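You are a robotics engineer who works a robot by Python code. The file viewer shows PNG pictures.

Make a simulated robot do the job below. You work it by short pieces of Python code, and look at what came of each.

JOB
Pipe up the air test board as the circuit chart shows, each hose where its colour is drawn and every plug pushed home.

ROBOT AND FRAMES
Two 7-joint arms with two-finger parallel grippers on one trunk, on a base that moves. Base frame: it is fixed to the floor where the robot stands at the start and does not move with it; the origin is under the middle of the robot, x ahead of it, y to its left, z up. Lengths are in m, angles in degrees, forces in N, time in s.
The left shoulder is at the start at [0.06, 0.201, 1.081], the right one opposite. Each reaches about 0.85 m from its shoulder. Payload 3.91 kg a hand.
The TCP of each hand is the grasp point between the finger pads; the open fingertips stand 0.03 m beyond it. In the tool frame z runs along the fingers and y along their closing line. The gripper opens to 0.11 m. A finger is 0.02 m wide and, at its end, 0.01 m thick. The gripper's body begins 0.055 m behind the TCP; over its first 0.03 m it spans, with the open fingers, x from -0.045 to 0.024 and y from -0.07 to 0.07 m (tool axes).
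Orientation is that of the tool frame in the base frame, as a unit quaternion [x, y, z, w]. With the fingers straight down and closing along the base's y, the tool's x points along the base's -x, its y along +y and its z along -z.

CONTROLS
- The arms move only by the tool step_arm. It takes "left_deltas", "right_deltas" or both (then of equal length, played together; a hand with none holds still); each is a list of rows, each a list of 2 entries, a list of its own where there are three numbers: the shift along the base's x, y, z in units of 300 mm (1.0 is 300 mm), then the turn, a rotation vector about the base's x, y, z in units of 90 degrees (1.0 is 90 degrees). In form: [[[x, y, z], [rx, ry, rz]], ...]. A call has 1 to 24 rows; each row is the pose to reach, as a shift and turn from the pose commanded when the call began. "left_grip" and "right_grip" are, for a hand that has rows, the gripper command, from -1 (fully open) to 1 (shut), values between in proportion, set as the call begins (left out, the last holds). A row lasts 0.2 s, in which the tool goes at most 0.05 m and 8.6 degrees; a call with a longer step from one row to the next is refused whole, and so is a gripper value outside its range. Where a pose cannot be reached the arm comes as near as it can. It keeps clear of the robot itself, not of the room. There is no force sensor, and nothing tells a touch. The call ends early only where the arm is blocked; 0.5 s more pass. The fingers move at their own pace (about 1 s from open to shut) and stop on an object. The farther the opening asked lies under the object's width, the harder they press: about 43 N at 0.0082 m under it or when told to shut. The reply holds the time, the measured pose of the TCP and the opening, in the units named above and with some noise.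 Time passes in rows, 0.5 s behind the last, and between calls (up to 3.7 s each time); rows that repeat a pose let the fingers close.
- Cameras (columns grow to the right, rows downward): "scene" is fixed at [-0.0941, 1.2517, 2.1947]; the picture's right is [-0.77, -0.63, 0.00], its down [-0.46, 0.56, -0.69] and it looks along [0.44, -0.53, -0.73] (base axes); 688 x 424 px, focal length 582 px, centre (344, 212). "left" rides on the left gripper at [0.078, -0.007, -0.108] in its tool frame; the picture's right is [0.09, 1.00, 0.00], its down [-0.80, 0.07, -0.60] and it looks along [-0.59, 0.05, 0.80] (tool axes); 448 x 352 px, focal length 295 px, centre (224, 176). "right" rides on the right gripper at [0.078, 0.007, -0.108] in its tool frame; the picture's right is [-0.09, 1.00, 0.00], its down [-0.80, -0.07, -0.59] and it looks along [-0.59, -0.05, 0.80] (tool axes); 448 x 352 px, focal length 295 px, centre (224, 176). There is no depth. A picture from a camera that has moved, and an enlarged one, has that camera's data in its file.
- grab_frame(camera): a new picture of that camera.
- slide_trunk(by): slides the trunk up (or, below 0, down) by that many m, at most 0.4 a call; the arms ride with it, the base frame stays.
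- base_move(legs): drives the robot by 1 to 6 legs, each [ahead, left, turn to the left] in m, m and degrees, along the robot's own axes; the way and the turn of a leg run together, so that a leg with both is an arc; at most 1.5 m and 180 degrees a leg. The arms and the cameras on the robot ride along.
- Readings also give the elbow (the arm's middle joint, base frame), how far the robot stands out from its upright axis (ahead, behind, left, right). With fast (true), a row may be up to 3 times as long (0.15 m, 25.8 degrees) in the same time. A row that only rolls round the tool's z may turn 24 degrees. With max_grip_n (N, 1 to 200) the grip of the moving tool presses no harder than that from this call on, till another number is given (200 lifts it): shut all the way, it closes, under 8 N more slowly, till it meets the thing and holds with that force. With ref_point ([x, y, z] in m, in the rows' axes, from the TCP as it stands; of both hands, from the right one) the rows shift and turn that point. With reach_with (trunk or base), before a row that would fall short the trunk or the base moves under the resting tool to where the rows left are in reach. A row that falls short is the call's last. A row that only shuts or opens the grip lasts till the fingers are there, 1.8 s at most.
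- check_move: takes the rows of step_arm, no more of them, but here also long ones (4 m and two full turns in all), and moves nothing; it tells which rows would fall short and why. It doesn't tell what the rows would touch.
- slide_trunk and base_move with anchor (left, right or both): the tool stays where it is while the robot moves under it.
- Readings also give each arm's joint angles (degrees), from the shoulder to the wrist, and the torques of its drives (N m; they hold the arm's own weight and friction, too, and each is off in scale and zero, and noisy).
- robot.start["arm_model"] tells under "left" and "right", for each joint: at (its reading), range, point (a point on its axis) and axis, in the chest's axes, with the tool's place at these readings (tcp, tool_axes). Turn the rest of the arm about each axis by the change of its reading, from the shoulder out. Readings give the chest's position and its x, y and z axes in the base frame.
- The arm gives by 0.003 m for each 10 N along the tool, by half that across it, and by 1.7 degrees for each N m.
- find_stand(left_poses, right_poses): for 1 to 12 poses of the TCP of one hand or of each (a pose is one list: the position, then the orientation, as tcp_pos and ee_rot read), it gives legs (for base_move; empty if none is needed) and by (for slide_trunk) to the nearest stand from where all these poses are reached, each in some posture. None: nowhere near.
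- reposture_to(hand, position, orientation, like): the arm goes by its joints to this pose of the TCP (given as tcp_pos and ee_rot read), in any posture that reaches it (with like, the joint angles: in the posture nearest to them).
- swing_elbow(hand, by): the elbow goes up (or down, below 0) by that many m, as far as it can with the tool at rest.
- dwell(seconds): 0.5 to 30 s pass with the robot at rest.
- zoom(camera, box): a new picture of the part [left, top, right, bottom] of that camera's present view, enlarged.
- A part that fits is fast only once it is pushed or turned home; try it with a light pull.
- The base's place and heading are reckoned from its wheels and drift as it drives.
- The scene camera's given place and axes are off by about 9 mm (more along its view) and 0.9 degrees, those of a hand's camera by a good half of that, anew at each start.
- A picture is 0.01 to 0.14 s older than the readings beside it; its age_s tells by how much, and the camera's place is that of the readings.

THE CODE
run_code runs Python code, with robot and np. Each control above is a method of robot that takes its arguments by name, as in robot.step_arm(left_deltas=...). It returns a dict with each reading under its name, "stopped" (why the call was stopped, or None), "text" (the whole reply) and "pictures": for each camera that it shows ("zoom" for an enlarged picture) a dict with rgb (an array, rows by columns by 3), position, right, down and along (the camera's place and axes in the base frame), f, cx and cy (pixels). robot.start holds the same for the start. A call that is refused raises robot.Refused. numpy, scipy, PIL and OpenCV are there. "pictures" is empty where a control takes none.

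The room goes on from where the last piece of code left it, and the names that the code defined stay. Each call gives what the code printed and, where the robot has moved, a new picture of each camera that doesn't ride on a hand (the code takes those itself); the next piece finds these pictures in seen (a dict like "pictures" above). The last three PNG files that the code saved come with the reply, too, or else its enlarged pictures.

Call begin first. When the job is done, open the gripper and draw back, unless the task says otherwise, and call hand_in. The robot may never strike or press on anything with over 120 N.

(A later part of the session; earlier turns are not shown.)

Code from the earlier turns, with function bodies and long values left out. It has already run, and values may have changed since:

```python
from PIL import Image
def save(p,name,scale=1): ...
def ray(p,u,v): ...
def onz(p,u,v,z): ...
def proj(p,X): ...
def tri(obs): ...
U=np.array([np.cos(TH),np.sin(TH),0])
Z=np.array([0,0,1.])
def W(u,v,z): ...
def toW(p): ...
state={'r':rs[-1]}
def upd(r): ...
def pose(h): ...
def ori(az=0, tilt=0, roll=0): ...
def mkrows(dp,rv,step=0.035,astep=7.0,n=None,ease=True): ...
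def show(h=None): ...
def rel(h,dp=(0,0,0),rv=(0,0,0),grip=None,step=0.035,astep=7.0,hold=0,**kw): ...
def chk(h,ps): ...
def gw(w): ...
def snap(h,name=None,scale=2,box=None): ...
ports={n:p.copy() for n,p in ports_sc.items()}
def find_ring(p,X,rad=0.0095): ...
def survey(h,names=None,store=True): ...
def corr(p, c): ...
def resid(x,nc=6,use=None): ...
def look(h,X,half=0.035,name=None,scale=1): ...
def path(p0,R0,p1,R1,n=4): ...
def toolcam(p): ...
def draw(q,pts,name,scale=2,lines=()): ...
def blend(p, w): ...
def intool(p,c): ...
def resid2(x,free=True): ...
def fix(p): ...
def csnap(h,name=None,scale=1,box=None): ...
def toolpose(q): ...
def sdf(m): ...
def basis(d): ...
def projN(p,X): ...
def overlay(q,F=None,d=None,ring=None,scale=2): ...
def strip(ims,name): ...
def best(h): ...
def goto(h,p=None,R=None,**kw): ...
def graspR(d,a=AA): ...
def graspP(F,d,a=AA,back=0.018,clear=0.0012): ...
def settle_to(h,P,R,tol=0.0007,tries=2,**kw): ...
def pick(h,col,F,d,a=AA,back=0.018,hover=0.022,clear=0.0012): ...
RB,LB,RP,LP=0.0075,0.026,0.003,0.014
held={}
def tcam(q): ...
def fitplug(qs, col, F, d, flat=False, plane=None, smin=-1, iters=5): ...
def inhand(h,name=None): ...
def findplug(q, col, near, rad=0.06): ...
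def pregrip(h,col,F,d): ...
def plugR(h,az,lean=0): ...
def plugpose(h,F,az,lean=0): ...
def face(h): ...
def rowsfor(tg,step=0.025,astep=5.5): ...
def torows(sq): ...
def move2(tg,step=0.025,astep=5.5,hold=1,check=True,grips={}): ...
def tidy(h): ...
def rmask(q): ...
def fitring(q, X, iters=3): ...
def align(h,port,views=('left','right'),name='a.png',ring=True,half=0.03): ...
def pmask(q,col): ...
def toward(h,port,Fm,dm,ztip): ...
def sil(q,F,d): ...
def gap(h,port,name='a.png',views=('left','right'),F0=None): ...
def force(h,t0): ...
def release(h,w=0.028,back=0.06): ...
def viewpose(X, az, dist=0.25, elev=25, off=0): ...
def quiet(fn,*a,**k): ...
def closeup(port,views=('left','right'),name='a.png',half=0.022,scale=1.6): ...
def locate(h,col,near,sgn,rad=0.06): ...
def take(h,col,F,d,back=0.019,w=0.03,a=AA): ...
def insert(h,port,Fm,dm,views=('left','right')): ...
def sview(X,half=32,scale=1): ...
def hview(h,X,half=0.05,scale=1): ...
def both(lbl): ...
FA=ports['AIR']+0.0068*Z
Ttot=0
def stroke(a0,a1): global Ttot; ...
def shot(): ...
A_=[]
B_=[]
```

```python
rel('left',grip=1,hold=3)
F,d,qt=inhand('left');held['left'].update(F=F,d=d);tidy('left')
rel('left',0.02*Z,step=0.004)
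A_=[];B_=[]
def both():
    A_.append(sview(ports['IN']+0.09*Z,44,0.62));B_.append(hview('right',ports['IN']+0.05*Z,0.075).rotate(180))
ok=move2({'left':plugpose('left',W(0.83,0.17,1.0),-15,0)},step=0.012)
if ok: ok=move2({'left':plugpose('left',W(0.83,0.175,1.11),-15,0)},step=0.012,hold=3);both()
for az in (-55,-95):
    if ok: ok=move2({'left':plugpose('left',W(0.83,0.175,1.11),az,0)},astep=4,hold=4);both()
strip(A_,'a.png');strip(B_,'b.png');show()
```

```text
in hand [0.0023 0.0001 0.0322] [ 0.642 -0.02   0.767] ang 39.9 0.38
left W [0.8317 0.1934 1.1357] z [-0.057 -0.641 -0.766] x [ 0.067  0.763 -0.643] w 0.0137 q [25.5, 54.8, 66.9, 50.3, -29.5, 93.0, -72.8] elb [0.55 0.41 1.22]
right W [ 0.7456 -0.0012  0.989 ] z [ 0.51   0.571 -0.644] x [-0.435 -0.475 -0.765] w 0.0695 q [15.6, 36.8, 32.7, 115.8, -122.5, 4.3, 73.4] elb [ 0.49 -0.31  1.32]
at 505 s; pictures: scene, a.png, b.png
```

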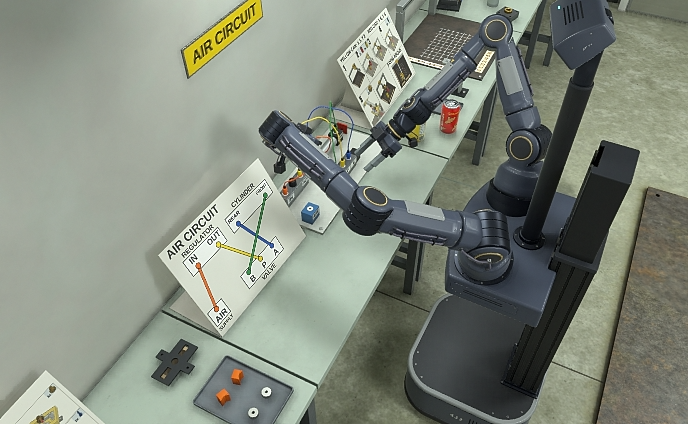

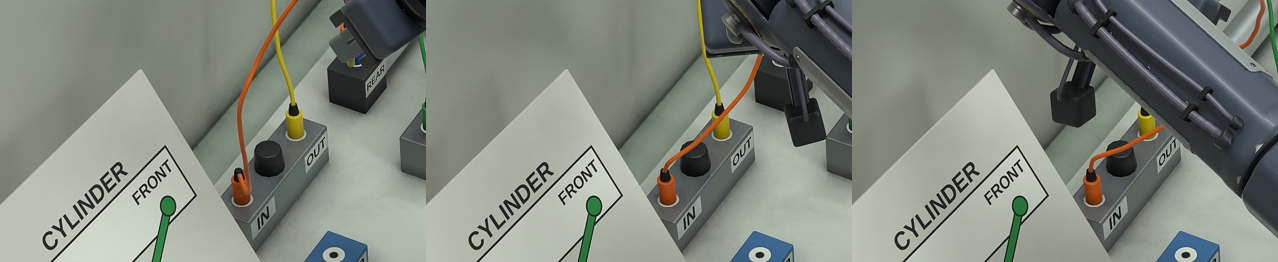

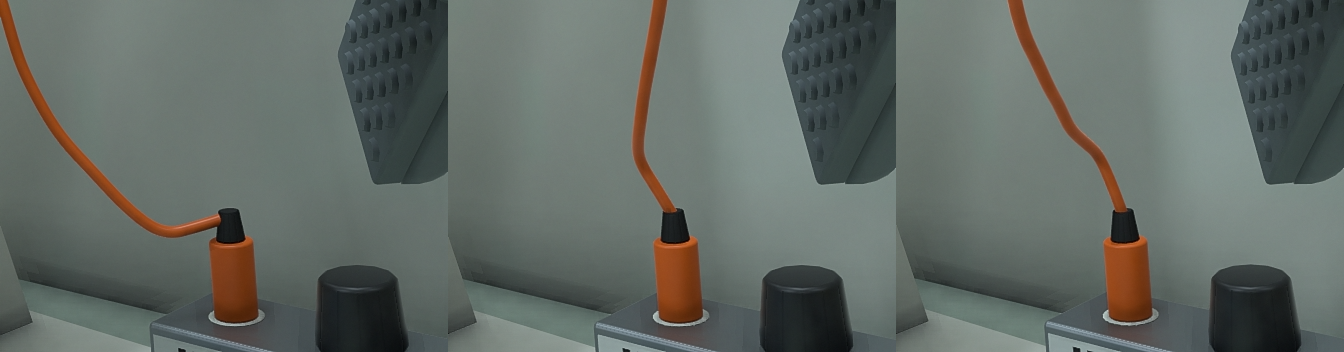

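```python
held['left']['F']=np.array([0.007,0,0.0378]);held['left']['d']=np.array([0.642,0,0.767])
F,d,qt=inhand('left',name='c.png');held['left'].update(F=F,d=d);tidy('left')
A_=[];B_=[]
def both():
    A_.append(sview(ports['IN']+0.12*Z-0.04*U,58,0.62));B_.append(hview('right',ports['IN']+0.05*Z,0.11).rotate(180))
for az,z in ((-65,1.105),(-40,1.10),(-20,1.10)):
    ok=move2({'left':plugpose('left',W(0.83,0.175,z),az,0)},astep=4,hold=4);both()
strip(A_,'a.png');strip(B_,'b.png');show()
```

```text
in hand [0.0061 0.0001 0.0367] [0.642 0.01  0.767] ang 39.9 0.71
left W [0.813  0.1792 1.1303] z [ 0.597 -0.219 -0.772] x [-0.724  0.267 -0.636] w 0.0137 q [18.8, 23.5, 40.1, 94.4, -45.4, 39.0, 16.3] elb [0.43 0.38 1.36]
right W [ 0.7455 -0.0014  0.9889] z [ 0.51   0.571 -0.644] x [-0.435 -0.475 -0.765] w 0.0695 q [16.0, 37.2, 33.1, 115.7, -122.8, 4.6, 73.4] elb [ 0.5  -0.31  1.31]
at 512 s; pictures: scene, c.png, a.png, b.png
```

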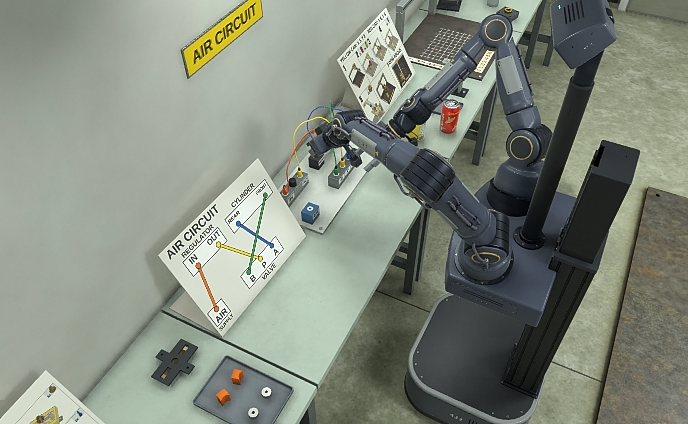

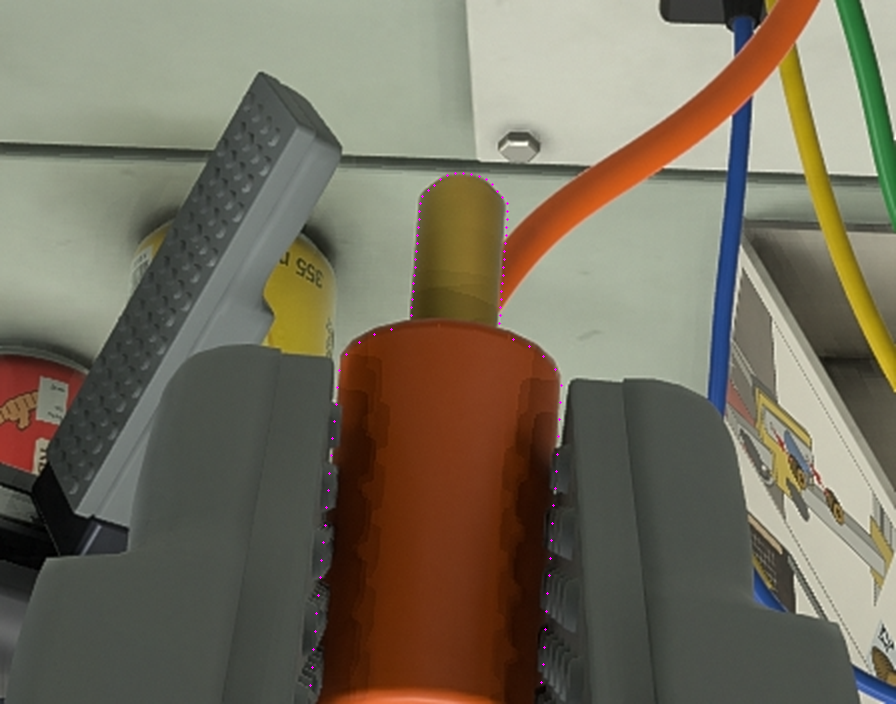

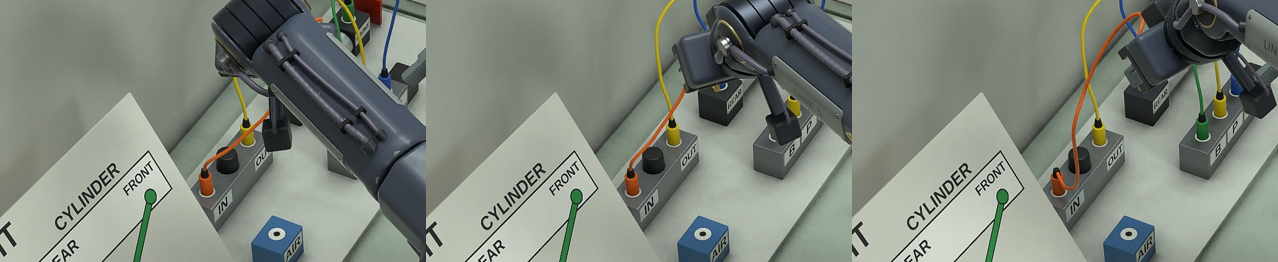

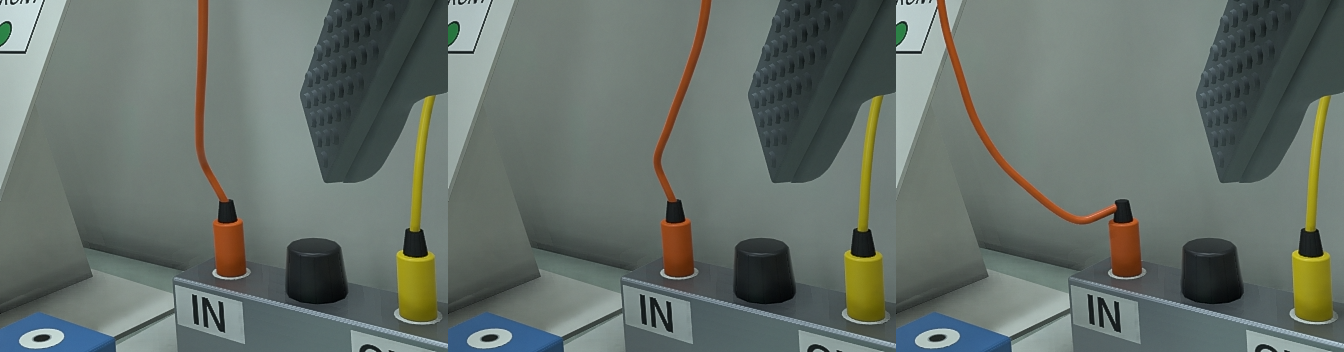

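```python
def loose_in(az):
    ok=move2({'left':plugpose('left',W(0.845,0.175,1.02),az,0)},step=0.015)
    if ok: ok=move2({'left':plugpose('left',ports['AIR']+0.07*Z,az,0)},step=0.012)
    if ok: ok=move2({'left':plugpose('left',ports['AIR']+0.028*Z,az,0)},step=0.012)
    if not ok: return None
    return align('left','AIR',half=0.04,name='c.png')
Fm,dm,qs=loose_in(-15)
for i in range(4):
    toward('left','AIR',Fm,dm,0.003)
    Fm,dm,qs=quiet(align,'left','AIR',half=0.035,name='c.png');tip=Fm+LP*dm-ports['AIR'];print((toW(tip)*1000).round(1),toW(dm).round(3))
    if np.linalg.norm(tip[:2])<0.0007: break
t0=np.array(state['r']['left_joint torques'])
if np.linalg.norm(tip[:2])<0.0007:
    toward('left','AIR',Fm,dm,-0.0095);print(force('left',t0),(toW(face('left')[0]-ports['AIR'])*1000).round(1))
    strip(closeup('AIR',name=None,scale=1),'a.png')
csnap('scene','b.png',1,box=[250,120,380,250]);
```

```text
left ring shift [-1.12  0.5 ] 1.0 0.04
right ring shift [-0.61  0.38] 1.0 0.03
face-port [ 1.74  0.88 27.25] tip-port [ 2.34  1.03 13.27] dir [ 0.043  0.011 -0.999] fit 0.58 | model face [ 1.78 -0.47 27.71] [ 0.001 -0.004 -1.   ]
[-1.4 -0.6  3. ] [ 0.032 -0.009 -0.999]
[0.2 1.1 3.3] [ 0.034 -0.002 -0.999]
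[ 0.8 -0.4  3.5] [ 0.032 -0.008 -0.999]
[-1.   0.4  2.8] [ 0.028 -0.007 -1.   ]
at 521 s; pictures: scene, c.png, b.png
```

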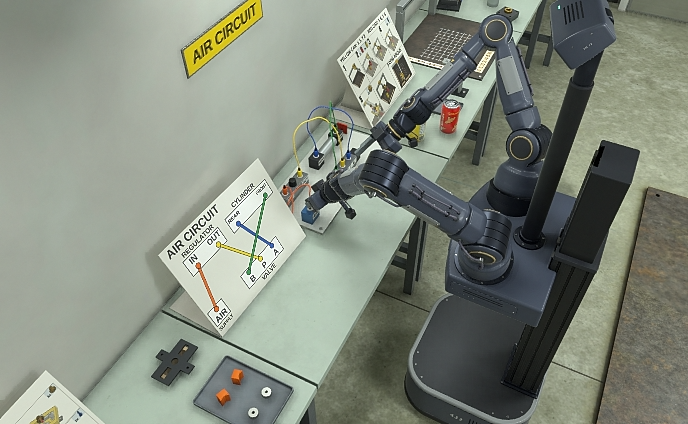

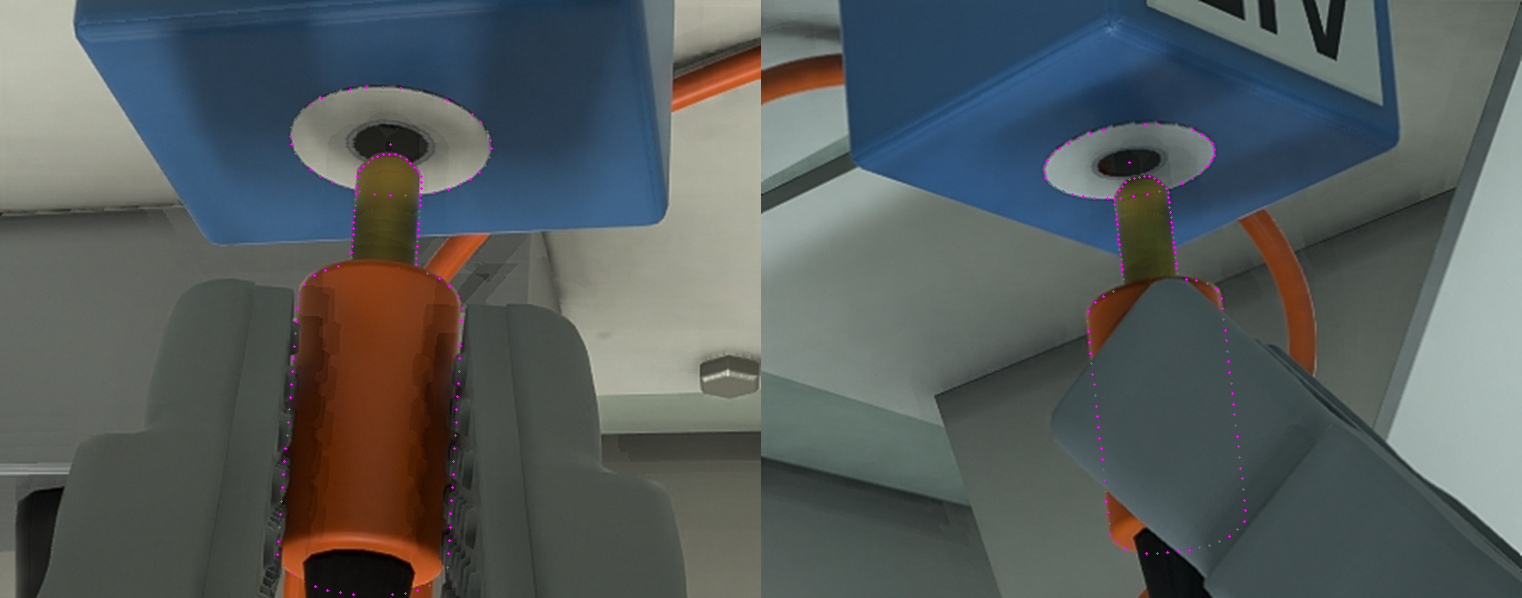

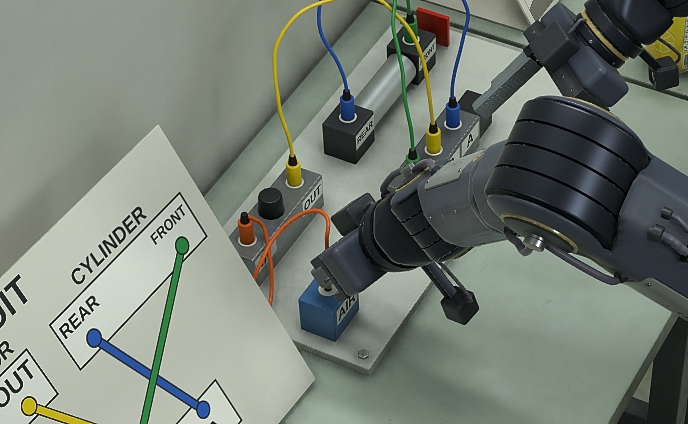

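```python
def toward(h,port,Fm,dm,ztip,gain=None):
    X=ports[port];tip=Fm+0.010*dm;e=(X-tip)[:2]
    g=gain if gain is not None else (1.0 if np.linalg.norm(e)>0.002 else 0.6)
    return rel(h,np.r_[g*e,X[2]+ztip-(Fm+LP*dm)[2]],step=0.004,hold=2)
P,R=best('left');rel('left',rv=np.cross(dm,-Z)*0.9,hold=1,ref_point=[float(x) for x in R.apply(held['left']['F']+LP*held['left']['d'])])
def fine(h,port):
    global Fm,dm
    for i in range(5):
        Fm,dm,qs=quiet(align,h,port,half=0.035,name='c.png');tip=Fm+LP*dm-ports[port];print((toW(tip)*1000).round(1),toW(dm).round(3))
        if np.linalg.norm(tip[:2])<0.0007 and tip[2]<0.0045: return True
        toward(h,port,Fm,dm,0.003)
    return False
if fine('left','AIR'):
    t0=np.array(state['r']['left_joint torques'])
    toward('left','AIR',Fm,dm,-0.0092);print(force('left',t0),(toW(face('left')[0]-ports['AIR'])*1000).round(1))
    strip(closeup('AIR',name=None,scale=1),'a.png')
```

```text
[-0.9 -0.3  3. ] [ 0.01  -0.002 -1.   ]
[-0.9  0.   3.1] [ 0.006  0.    -1.   ]
[ 0.4 -0.   2.5] [ 0.007 -0.003 -1.   ]
[-0.9  0.2  4.1] [ 0.2 -0.4  7.1]
at 524 s; pictures: scene, c.png, a.png
```

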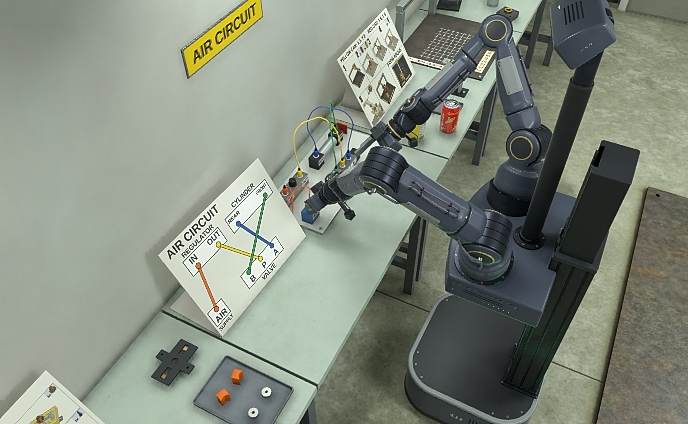

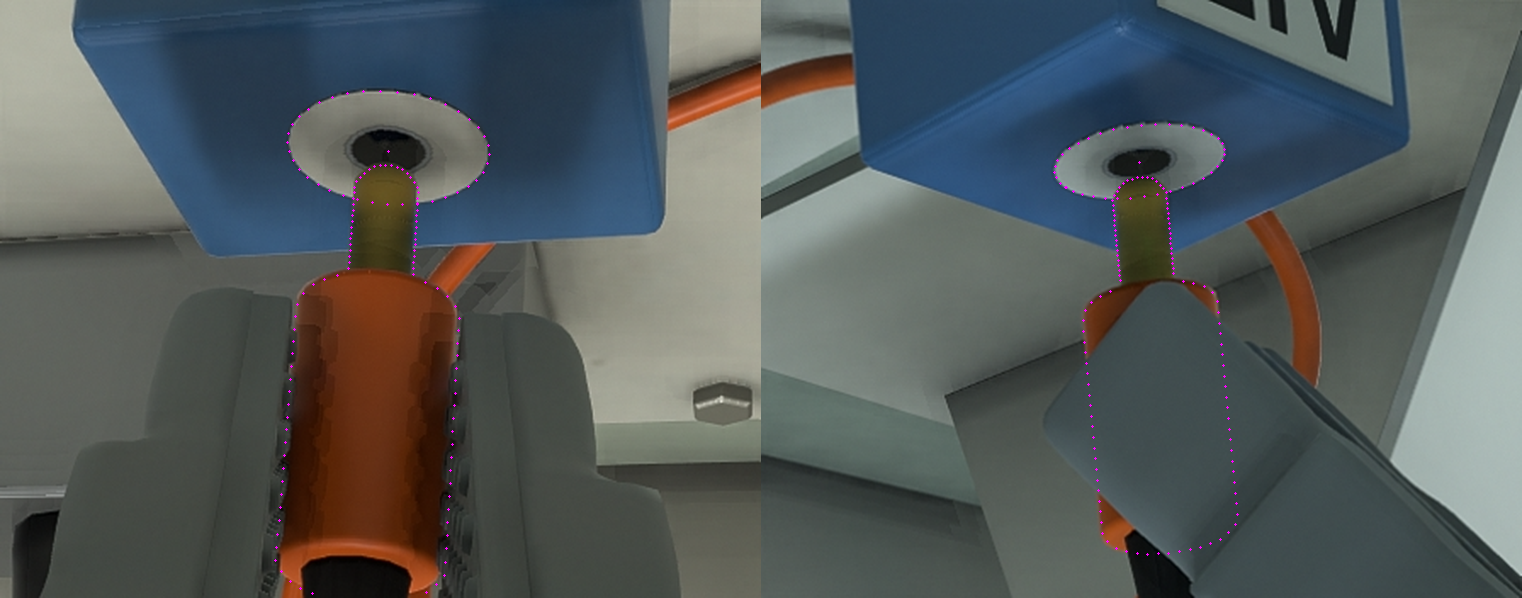

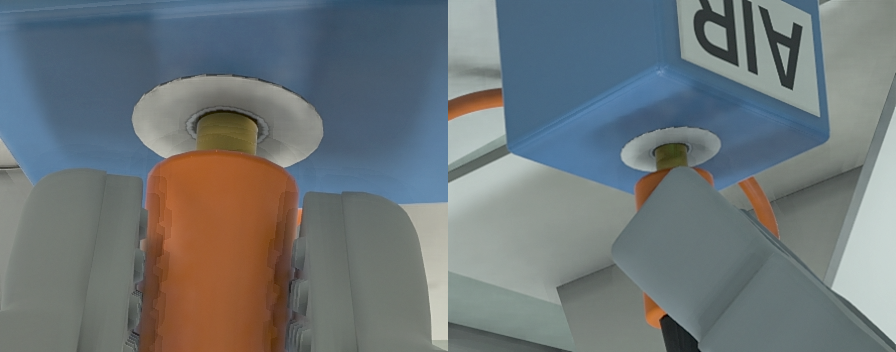

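```python
rel('left',-0.001*Z,hold=1)
held['left']['F']=np.array([0.0078,0,0.0396]);held['left']['d']=np.array([0.643,0,0.766])
FA=ports['AIR']+0.0064*Z
A_=[];B_=[]
def shot():
    A_.append(sview(W(0.91,0.17,0.92),50,0.8));B_.append(hview('right',W(0.92,0.165,0.90),0.11).rotate(180))
for i in range(3):
    if not stroke(35,-15): break
    shot()
strip(A_,'a.png');strip(B_,'b.png')
```

```text
T -150 w 0.0141 face [-0.6 -0.2  7.2] [7.2, 47.0, 11.7, 101.1, -118.1, 14.7, 90.2]
T -200 w 0.0139 face [1.7 0.1 7.3] [7.8, 47.2, 12.2, 100.5, -116.7, 14.4, 88.4]
T -250 w 0.0143 face [ 0.7 -0.7  6.3] [7.8, 47.4, 12.5, 100.9, -119.3, 15.2, 90.5]
at 547 s; pictures: scene, a.png, b.png
```

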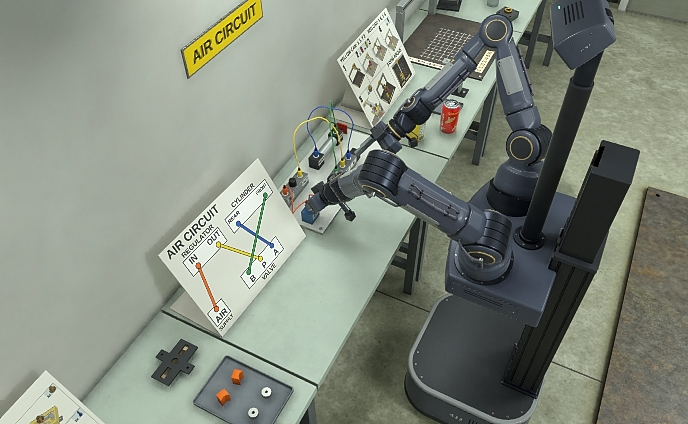

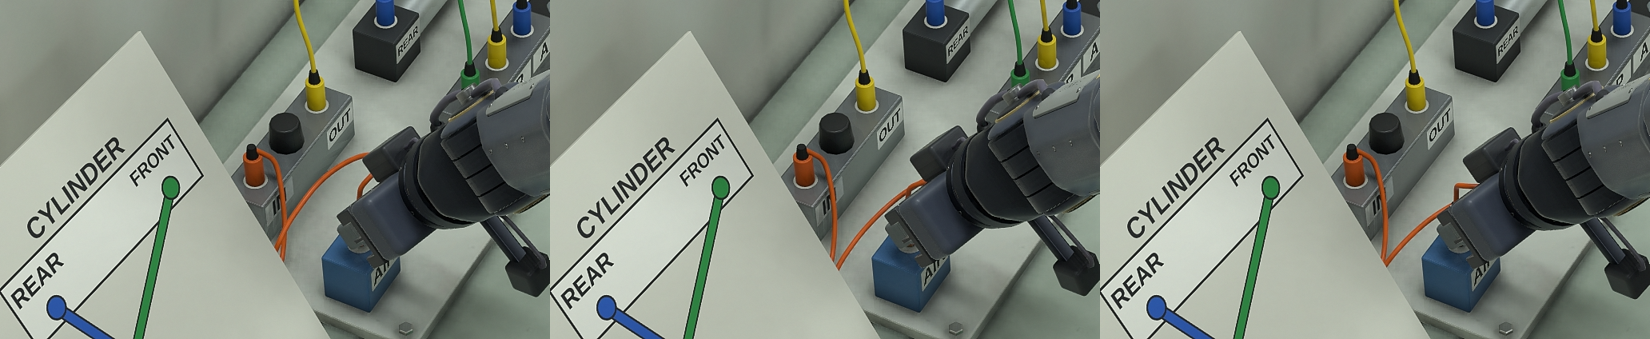

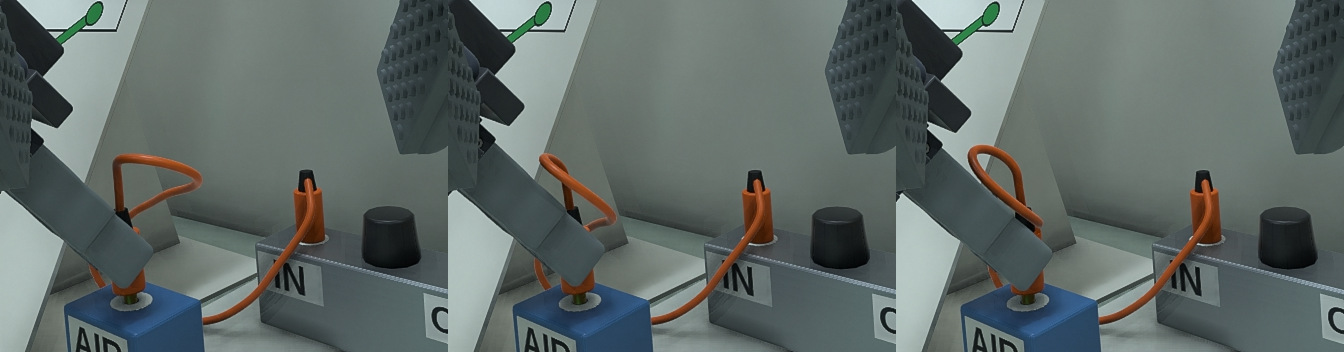

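```python
rel('left',grip=1,hold=3)
rel('left',0.02*Z,step=0.004)
F,d,qt=inhand('left');held['left'].update(F=F,d=d);tidy('left')
A_=[];B_=[]
def both():
    A_.append(sview(ports['IN']+0.10*Z-0.05*U,58,0.62));B_.append(hview('right',W(0.93,0.16,0.91),0.13).rotate(180))
for u,z in ((0.85,0.94),(0.84,1.0),(0.83,1.06),(0.83,1.10)):
    ok=move2({'left':plugpose('left',W(u,0.172,z),-15,0)},step=0.01,hold=3);both()
    if not ok: break
strip(A_,'a.png');strip(B_,'b.png');show('left')
```

```text
in hand [0.0076 0.0001 0.0393] [0.643 0.011 0.766] ang 40.0 0.62
left W [0.8121 0.1776 1.1333] z [ 0.618 -0.171 -0.767] x [-0.742  0.195 -0.641] w 0.0135 q [9.6, 21.0, 29.8, 95.2, -44.8, 37.5, 22.8] elb [0.42 0.36 1.37]
at 559 s; pictures: scene, a.png, b.png
```

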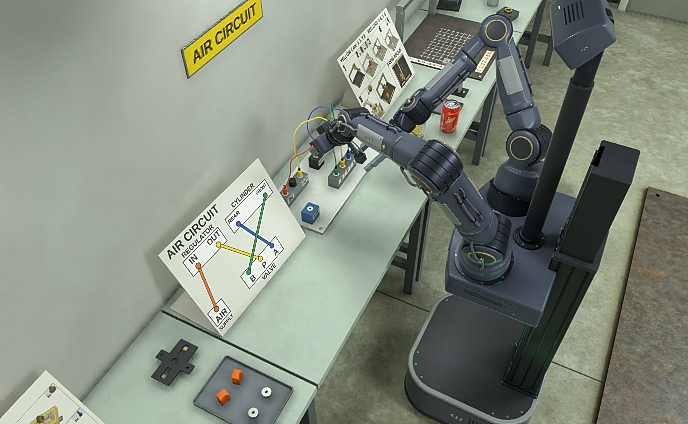

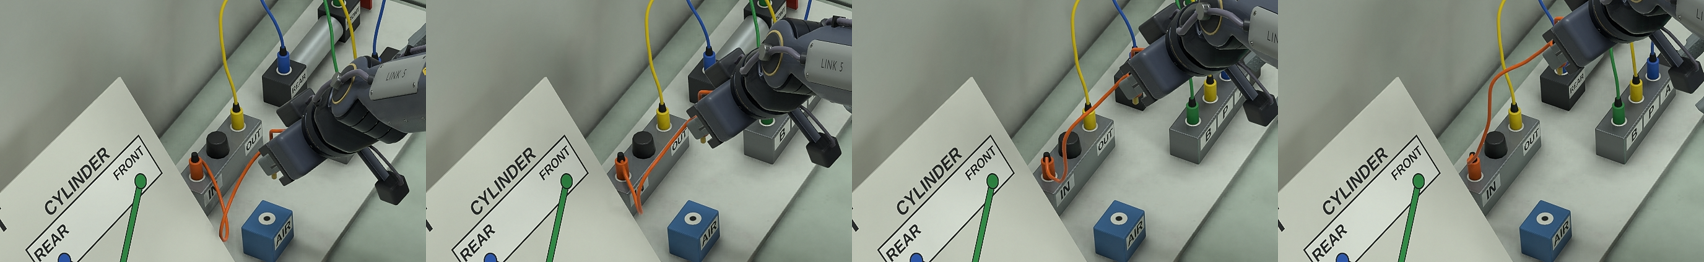

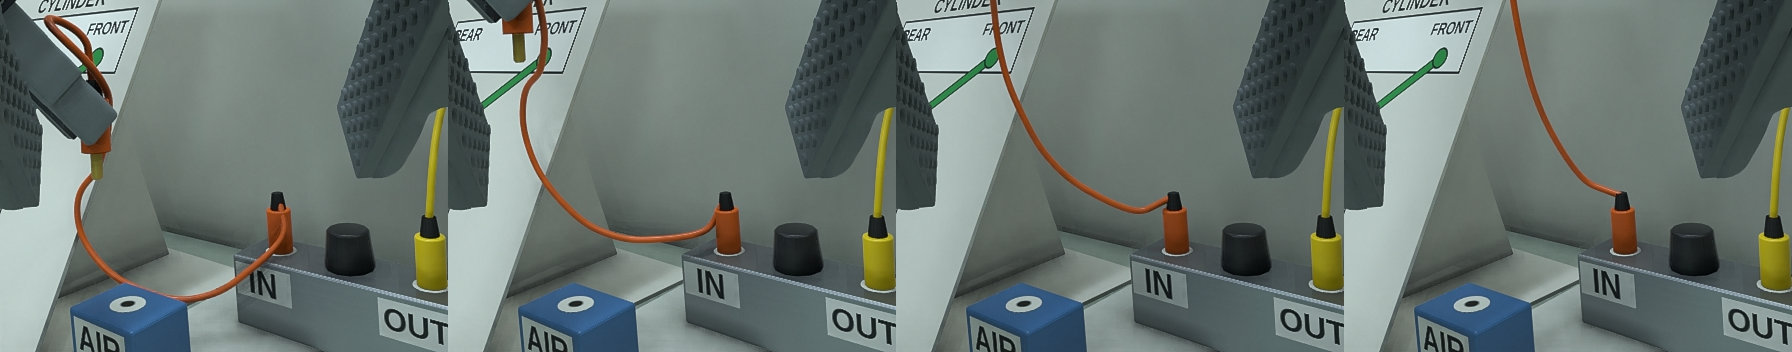

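```python
ok=move2({'right':(W(0.745,-0.02,1.12),ori(55,62))})
Fw,dw=face('left')
hview('right',Fw+0.03*Z,0.09,2).rotate(180).save('a.png');Image.fromarray(csnap('left')['rgb'].astype(np.uint8)).resize((896,704),Image.LANCZOS).rotate(180).save('b.png')
Image.fromarray(csnap('right')['rgb'].astype(np.uint8)).resize((896,704),Image.LANCZOS).rotate(180).save('c.png');show()
```

```text
left W [0.8121 0.1775 1.1331] z [ 0.618 -0.171 -0.767] x [-0.742  0.195 -0.641] w 0.0135 q [9.6, 21.1, 29.8, 95.2, -44.8, 37.4, 22.8] elb [0.42 0.36 1.37]
right W [ 0.7453 -0.021   1.1201] z [ 0.508  0.724 -0.466] x [-0.262 -0.385 -0.885] w 0.0695 q [13.4, 18.8, 25.6, 111.6, -122.6, -21.9, 77.5] elb [ 0.4  -0.3   1.37]
at 560 s; pictures: scene, a.png, b.png, c.png
```

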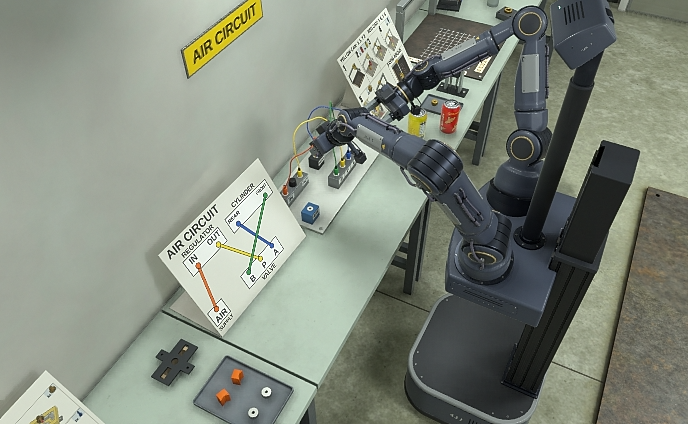

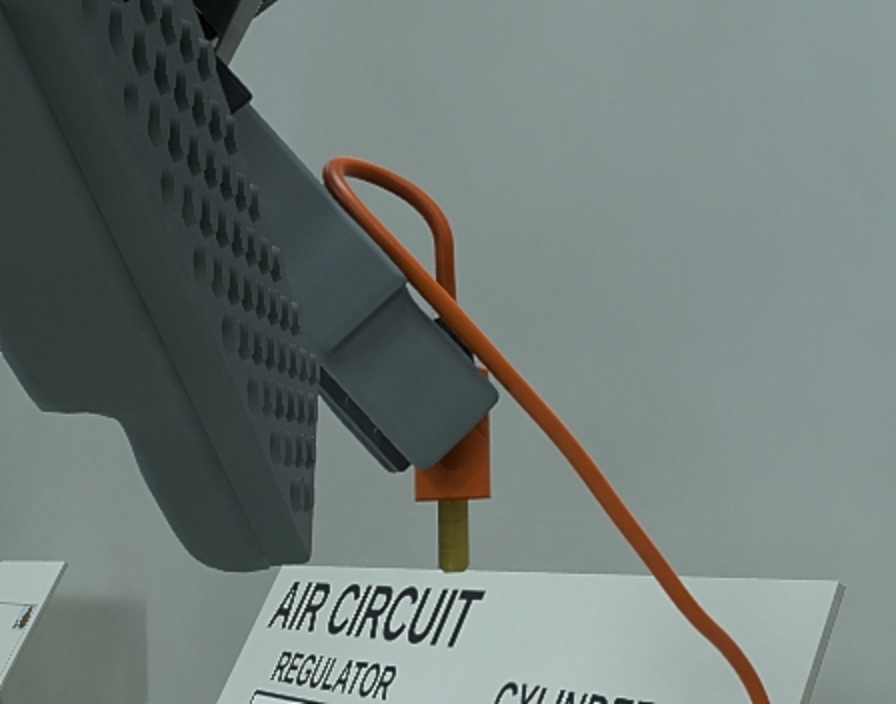

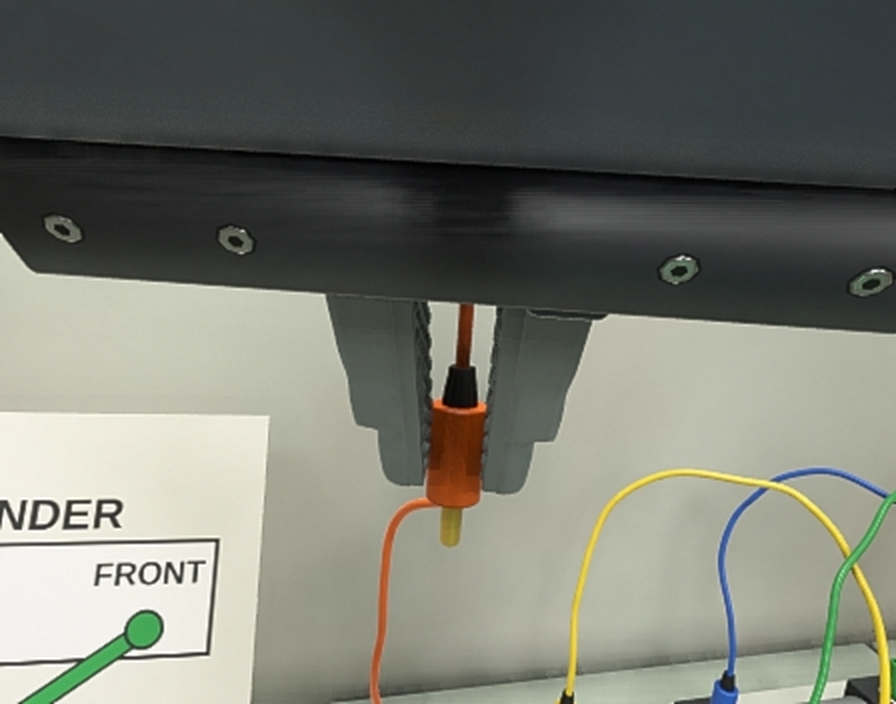

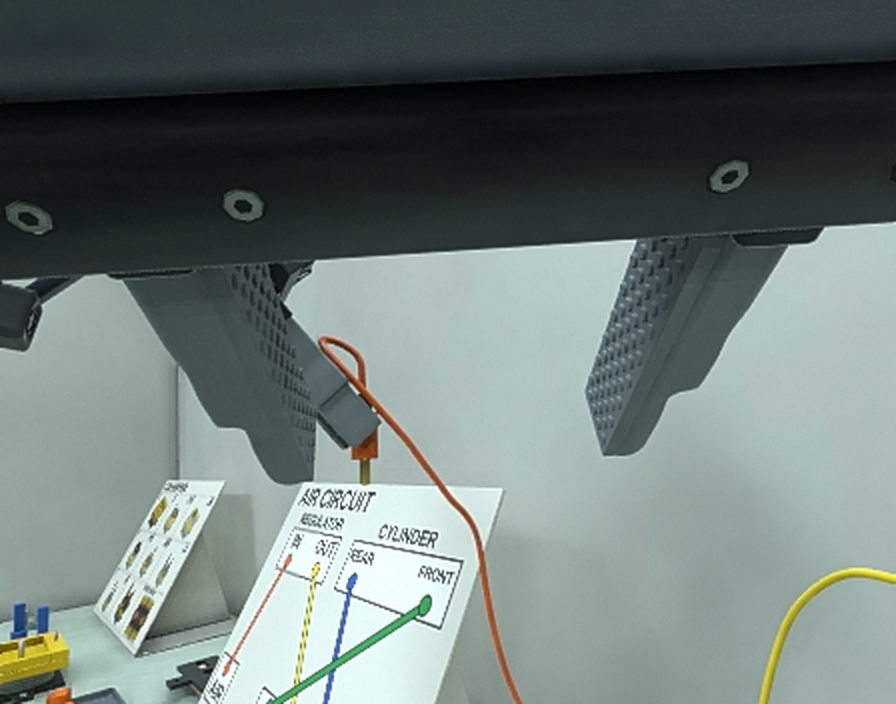

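```python
PIV=ports['IN']+0.032*Z
def piv():
    F,d=face('left');return np.linalg.norm(F-0.032*d-PIV)
ok=move2({'right':(W(0.70,-0.04,1.08),ori(56,58))},grips={'right':-1})
A_=[];B_=[]
def both():
    B_.append(Image.fromarray(csnap('right',box=[60,0,448,215])['rgb'].astype(np.uint8)).rotate(180).resize((600,471)));print('pivot distance',round(piv(),3))
for p,az,lean in (((0.80,0.22,1.09),-30,25),((0.775,0.27,1.08),-45,45),((0.755,0.31,1.08),-55,60)):
    ok=move2({'left':plugpose('left',W(*p),az,lean)},step=0.01,astep=4,hold=3)
    if not ok: break
    both()
strip(B_,'b.png');show()
```

```text
pivot distance 0.286
pivot distance 0.293
pivot distance 0.316
left W [0.766  0.2928 1.1134] z [-0.199  0.278 -0.94 ] x [-0.534  0.774  0.342] w 0.0135 q [7.2, 39.6, 29.6, 63.2, -48.8, 105.1, -35.8] elb [0.51 0.35 1.32]
right W [ 0.6997 -0.0395  1.0793] z [ 0.473  0.7   -0.535] x [-0.299 -0.443 -0.845] w 0.1097 q [20.2, 16.0, 28.6, 121.1, -119.7, -20.9, 70.2] elb [ 0.38 -0.32  1.37]
at 568 s; pictures: scene, b.png
```

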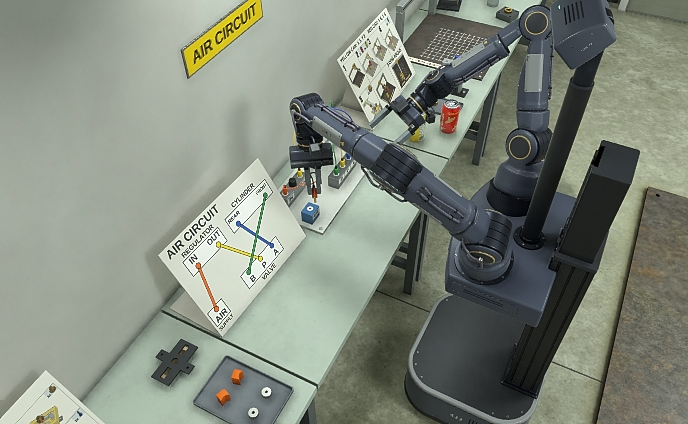

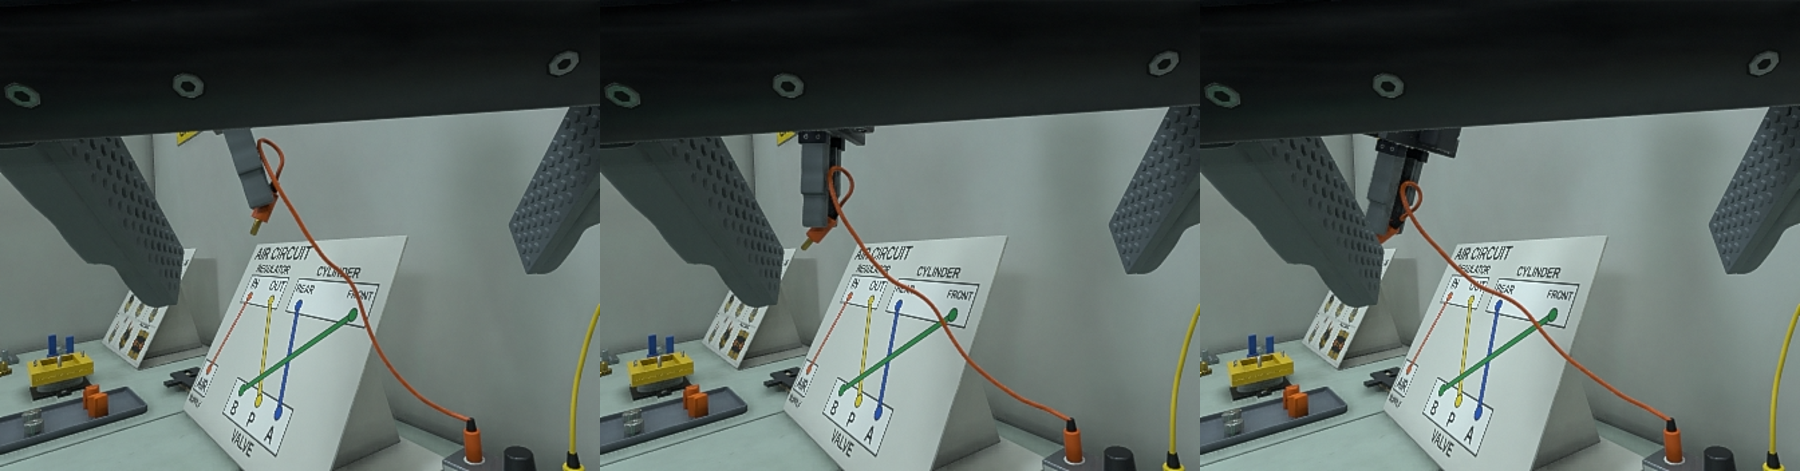

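```python
ok=move2({'right':(W(0.68,-0.09,1.05),ori(58,60))})
B_=[]
ok=move2({'left':plugpose('left',W(0.80,0.22,1.085),-30,25)},step=0.012,astep=4)
for p,az,lean in (((0.82,0.18,1.09),0,0),((0.82,0.18,1.09),30,0),((0.82,0.18,1.09),55,0)):
    if ok: ok=move2({'left':plugpose('left',W(*p),az,lean)},step=0.01,astep=4,hold=3);both()
strip(B_,'b.png');show();csnap('scene','a.png',1,box=[250,100,380,230]);
```

```text
pivot distance 0.278
pivot distance 0.275
pivot distance 0.277
left W [0.8105 0.1641 1.1249] z [ 0.371  0.523 -0.767] x [-0.447 -0.624 -0.641] w 0.0135 q [-21.1, 38.9, 11.9, 77.0, -65.3, 82.7, 101.4] elb [0.49 0.25 1.36]
right W [ 0.6803 -0.0915  1.0518] z [ 0.462  0.736 -0.495] x [-0.262 -0.42  -0.869] w 0.1097 q [32.5, 15.5, 27.3, 124.8, -114.1, -31.4, 53.2] elb [ 0.37 -0.33  1.37]
at 579 s; pictures: scene, b.png, a.png
```

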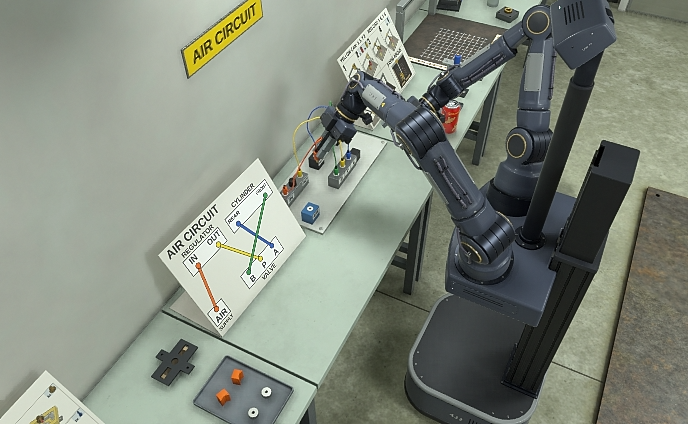

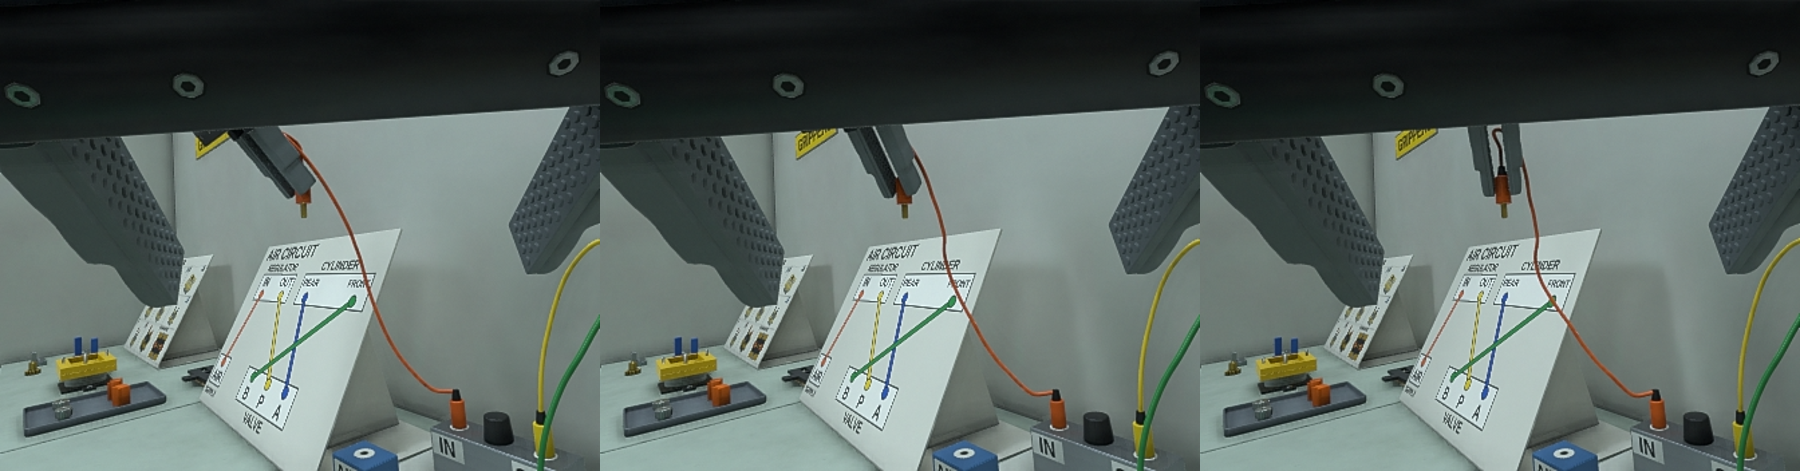

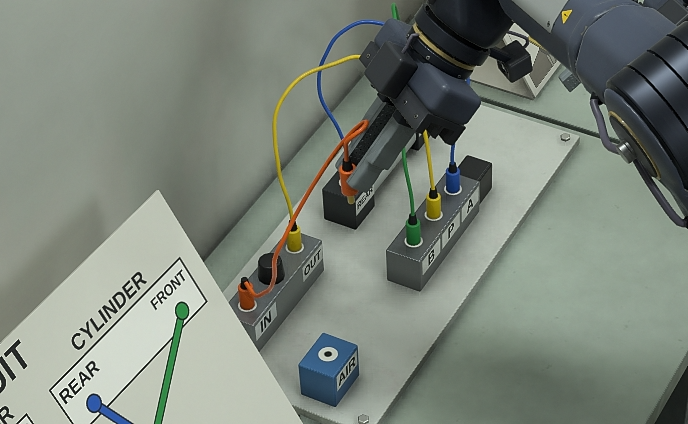

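```python
ok=move2({'left':plugpose('left',W(0.83,0.178,1.06),25,0)},step=0.012,astep=4)
ok=move2({'right':(W(0.735,-0.015,0.988),ori(52,50))},grips={'right':gw(0.08)})
ok=move2({'left':plugpose('left',W(0.845,0.175,1.0),0,0)},step=0.012,astep=4)
ok=move2({'left':plugpose('left',ports['AIR']+0.07*Z,-5,0)},step=0.012)
ok=move2({'left':plugpose('left',ports['AIR']+0.028*Z,-5,0)},step=0.012)
Ttot=-240
Fm,dm,qs=align('left','AIR',half=0.04,name='c.png')
csnap('scene','b.png',1,box=[250,120,380,250]);
```

```text
left ring shift [-0.09  0.26] 1.0 0.04
right ring shift [-0.37  0.66] 1.0 0.04
face-port [-1.000e-02  2.700e-01  2.827e+01] tip-port [-0.59  0.45 14.28] dir [-0.041  0.013 -0.999] fit 0.59 | model face [ 0.93  0.14 27.97] [-0.003 -0.001 -1.   ]
at 589 s; pictures: scene, c.png, b.png
```

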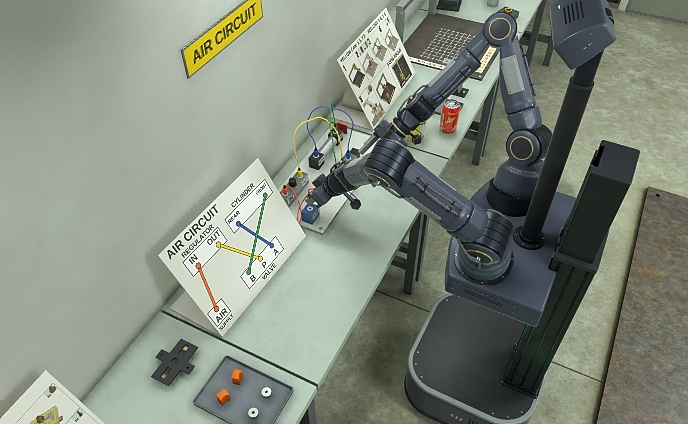

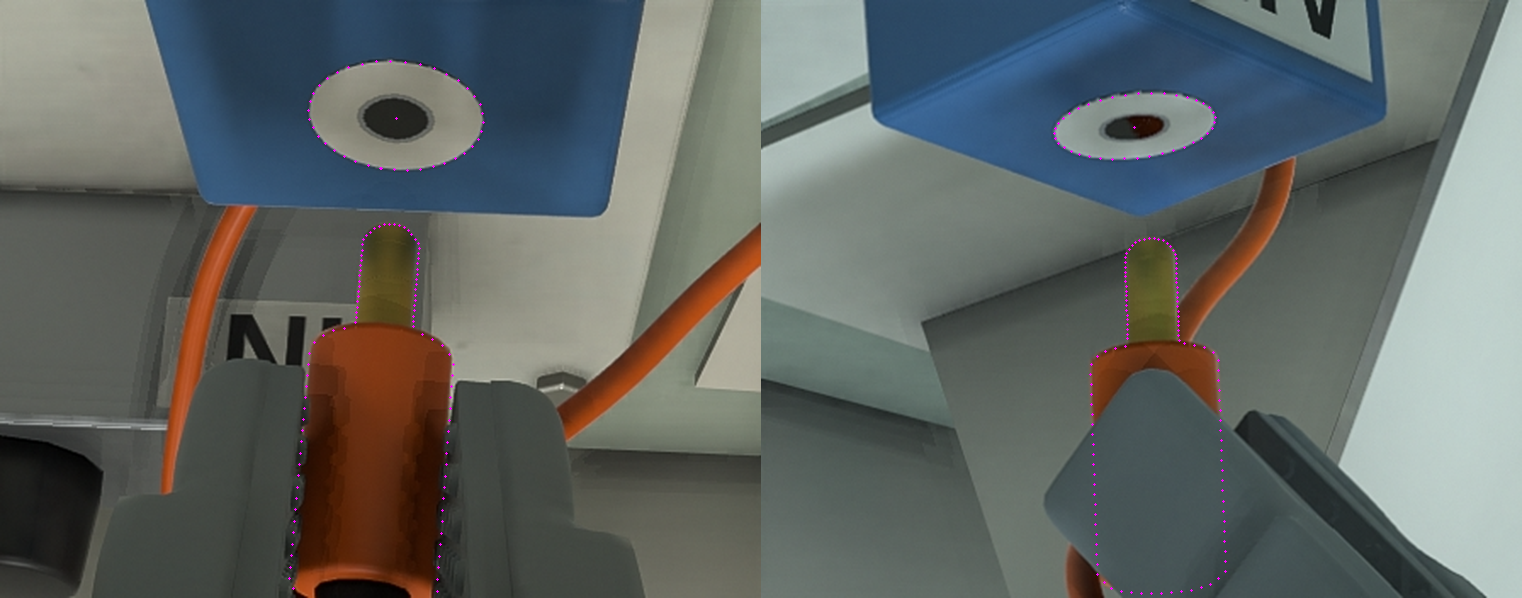

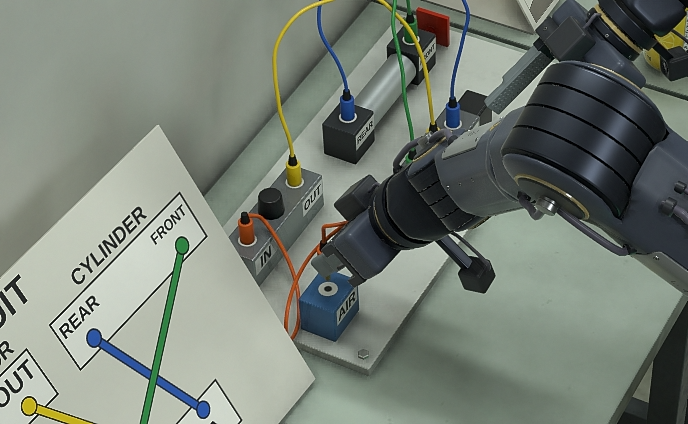

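```python
P,R=best('left');rel('left',rv=np.cross(dm,-Z)*0.8,hold=1,ref_point=[float(x) for x in R.apply(held['left']['F']+LP*held['left']['d'])])
A_=[];B_=[]
if fine('left','AIR'):
    t0=np.array(state['r']['left_joint torques'])
    toward('left','AIR',Fm,dm,-0.0095);zz=(face('left')[0]-ports['AIR'])[2];print(force('left',t0),zz)
    if zz<0.0095:
        rel('left',-0.001*Z,hold=1)
        held['left']['F']=np.array([0.0078,0,0.0396]);held['left']['d']=np.array([0.643,0,0.766])
        for i in range(3):
            if not stroke(-15,35): break
            shot()
        strip(A_,'a.png');strip(B_,'b.png')
```

```text
[-1.2  0.6 14.7] [-0.009  0.008 -1.   ]
[-0.4 -1.1  3. ] [-0.003  0.001 -1.   ]
[ 0.2 -0.1  3.2] [-0.002  0.002 -1.   ]
[0.3 0.  3.2] 0.0068933590422423086
T -190 w 0.0142 face [-0.5 -0.1  6. ] [-8.4, 57.4, 12.1, 89.7, -92.7, 55.3, 116.4]
T -140 w 0.0143 face [ 0.3 -1.   5.5] [-8.0, 57.6, 12.5, 89.8, -93.2, 55.1, 116.7]
T -90 w 0.0143 face [0.5 0.  7.8] [-6.8, 57.6, 14.3, 89.8, -94.4, 56.6, 116.6]
at 614 s; pictures: scene, c.png, a.png, b.png
```

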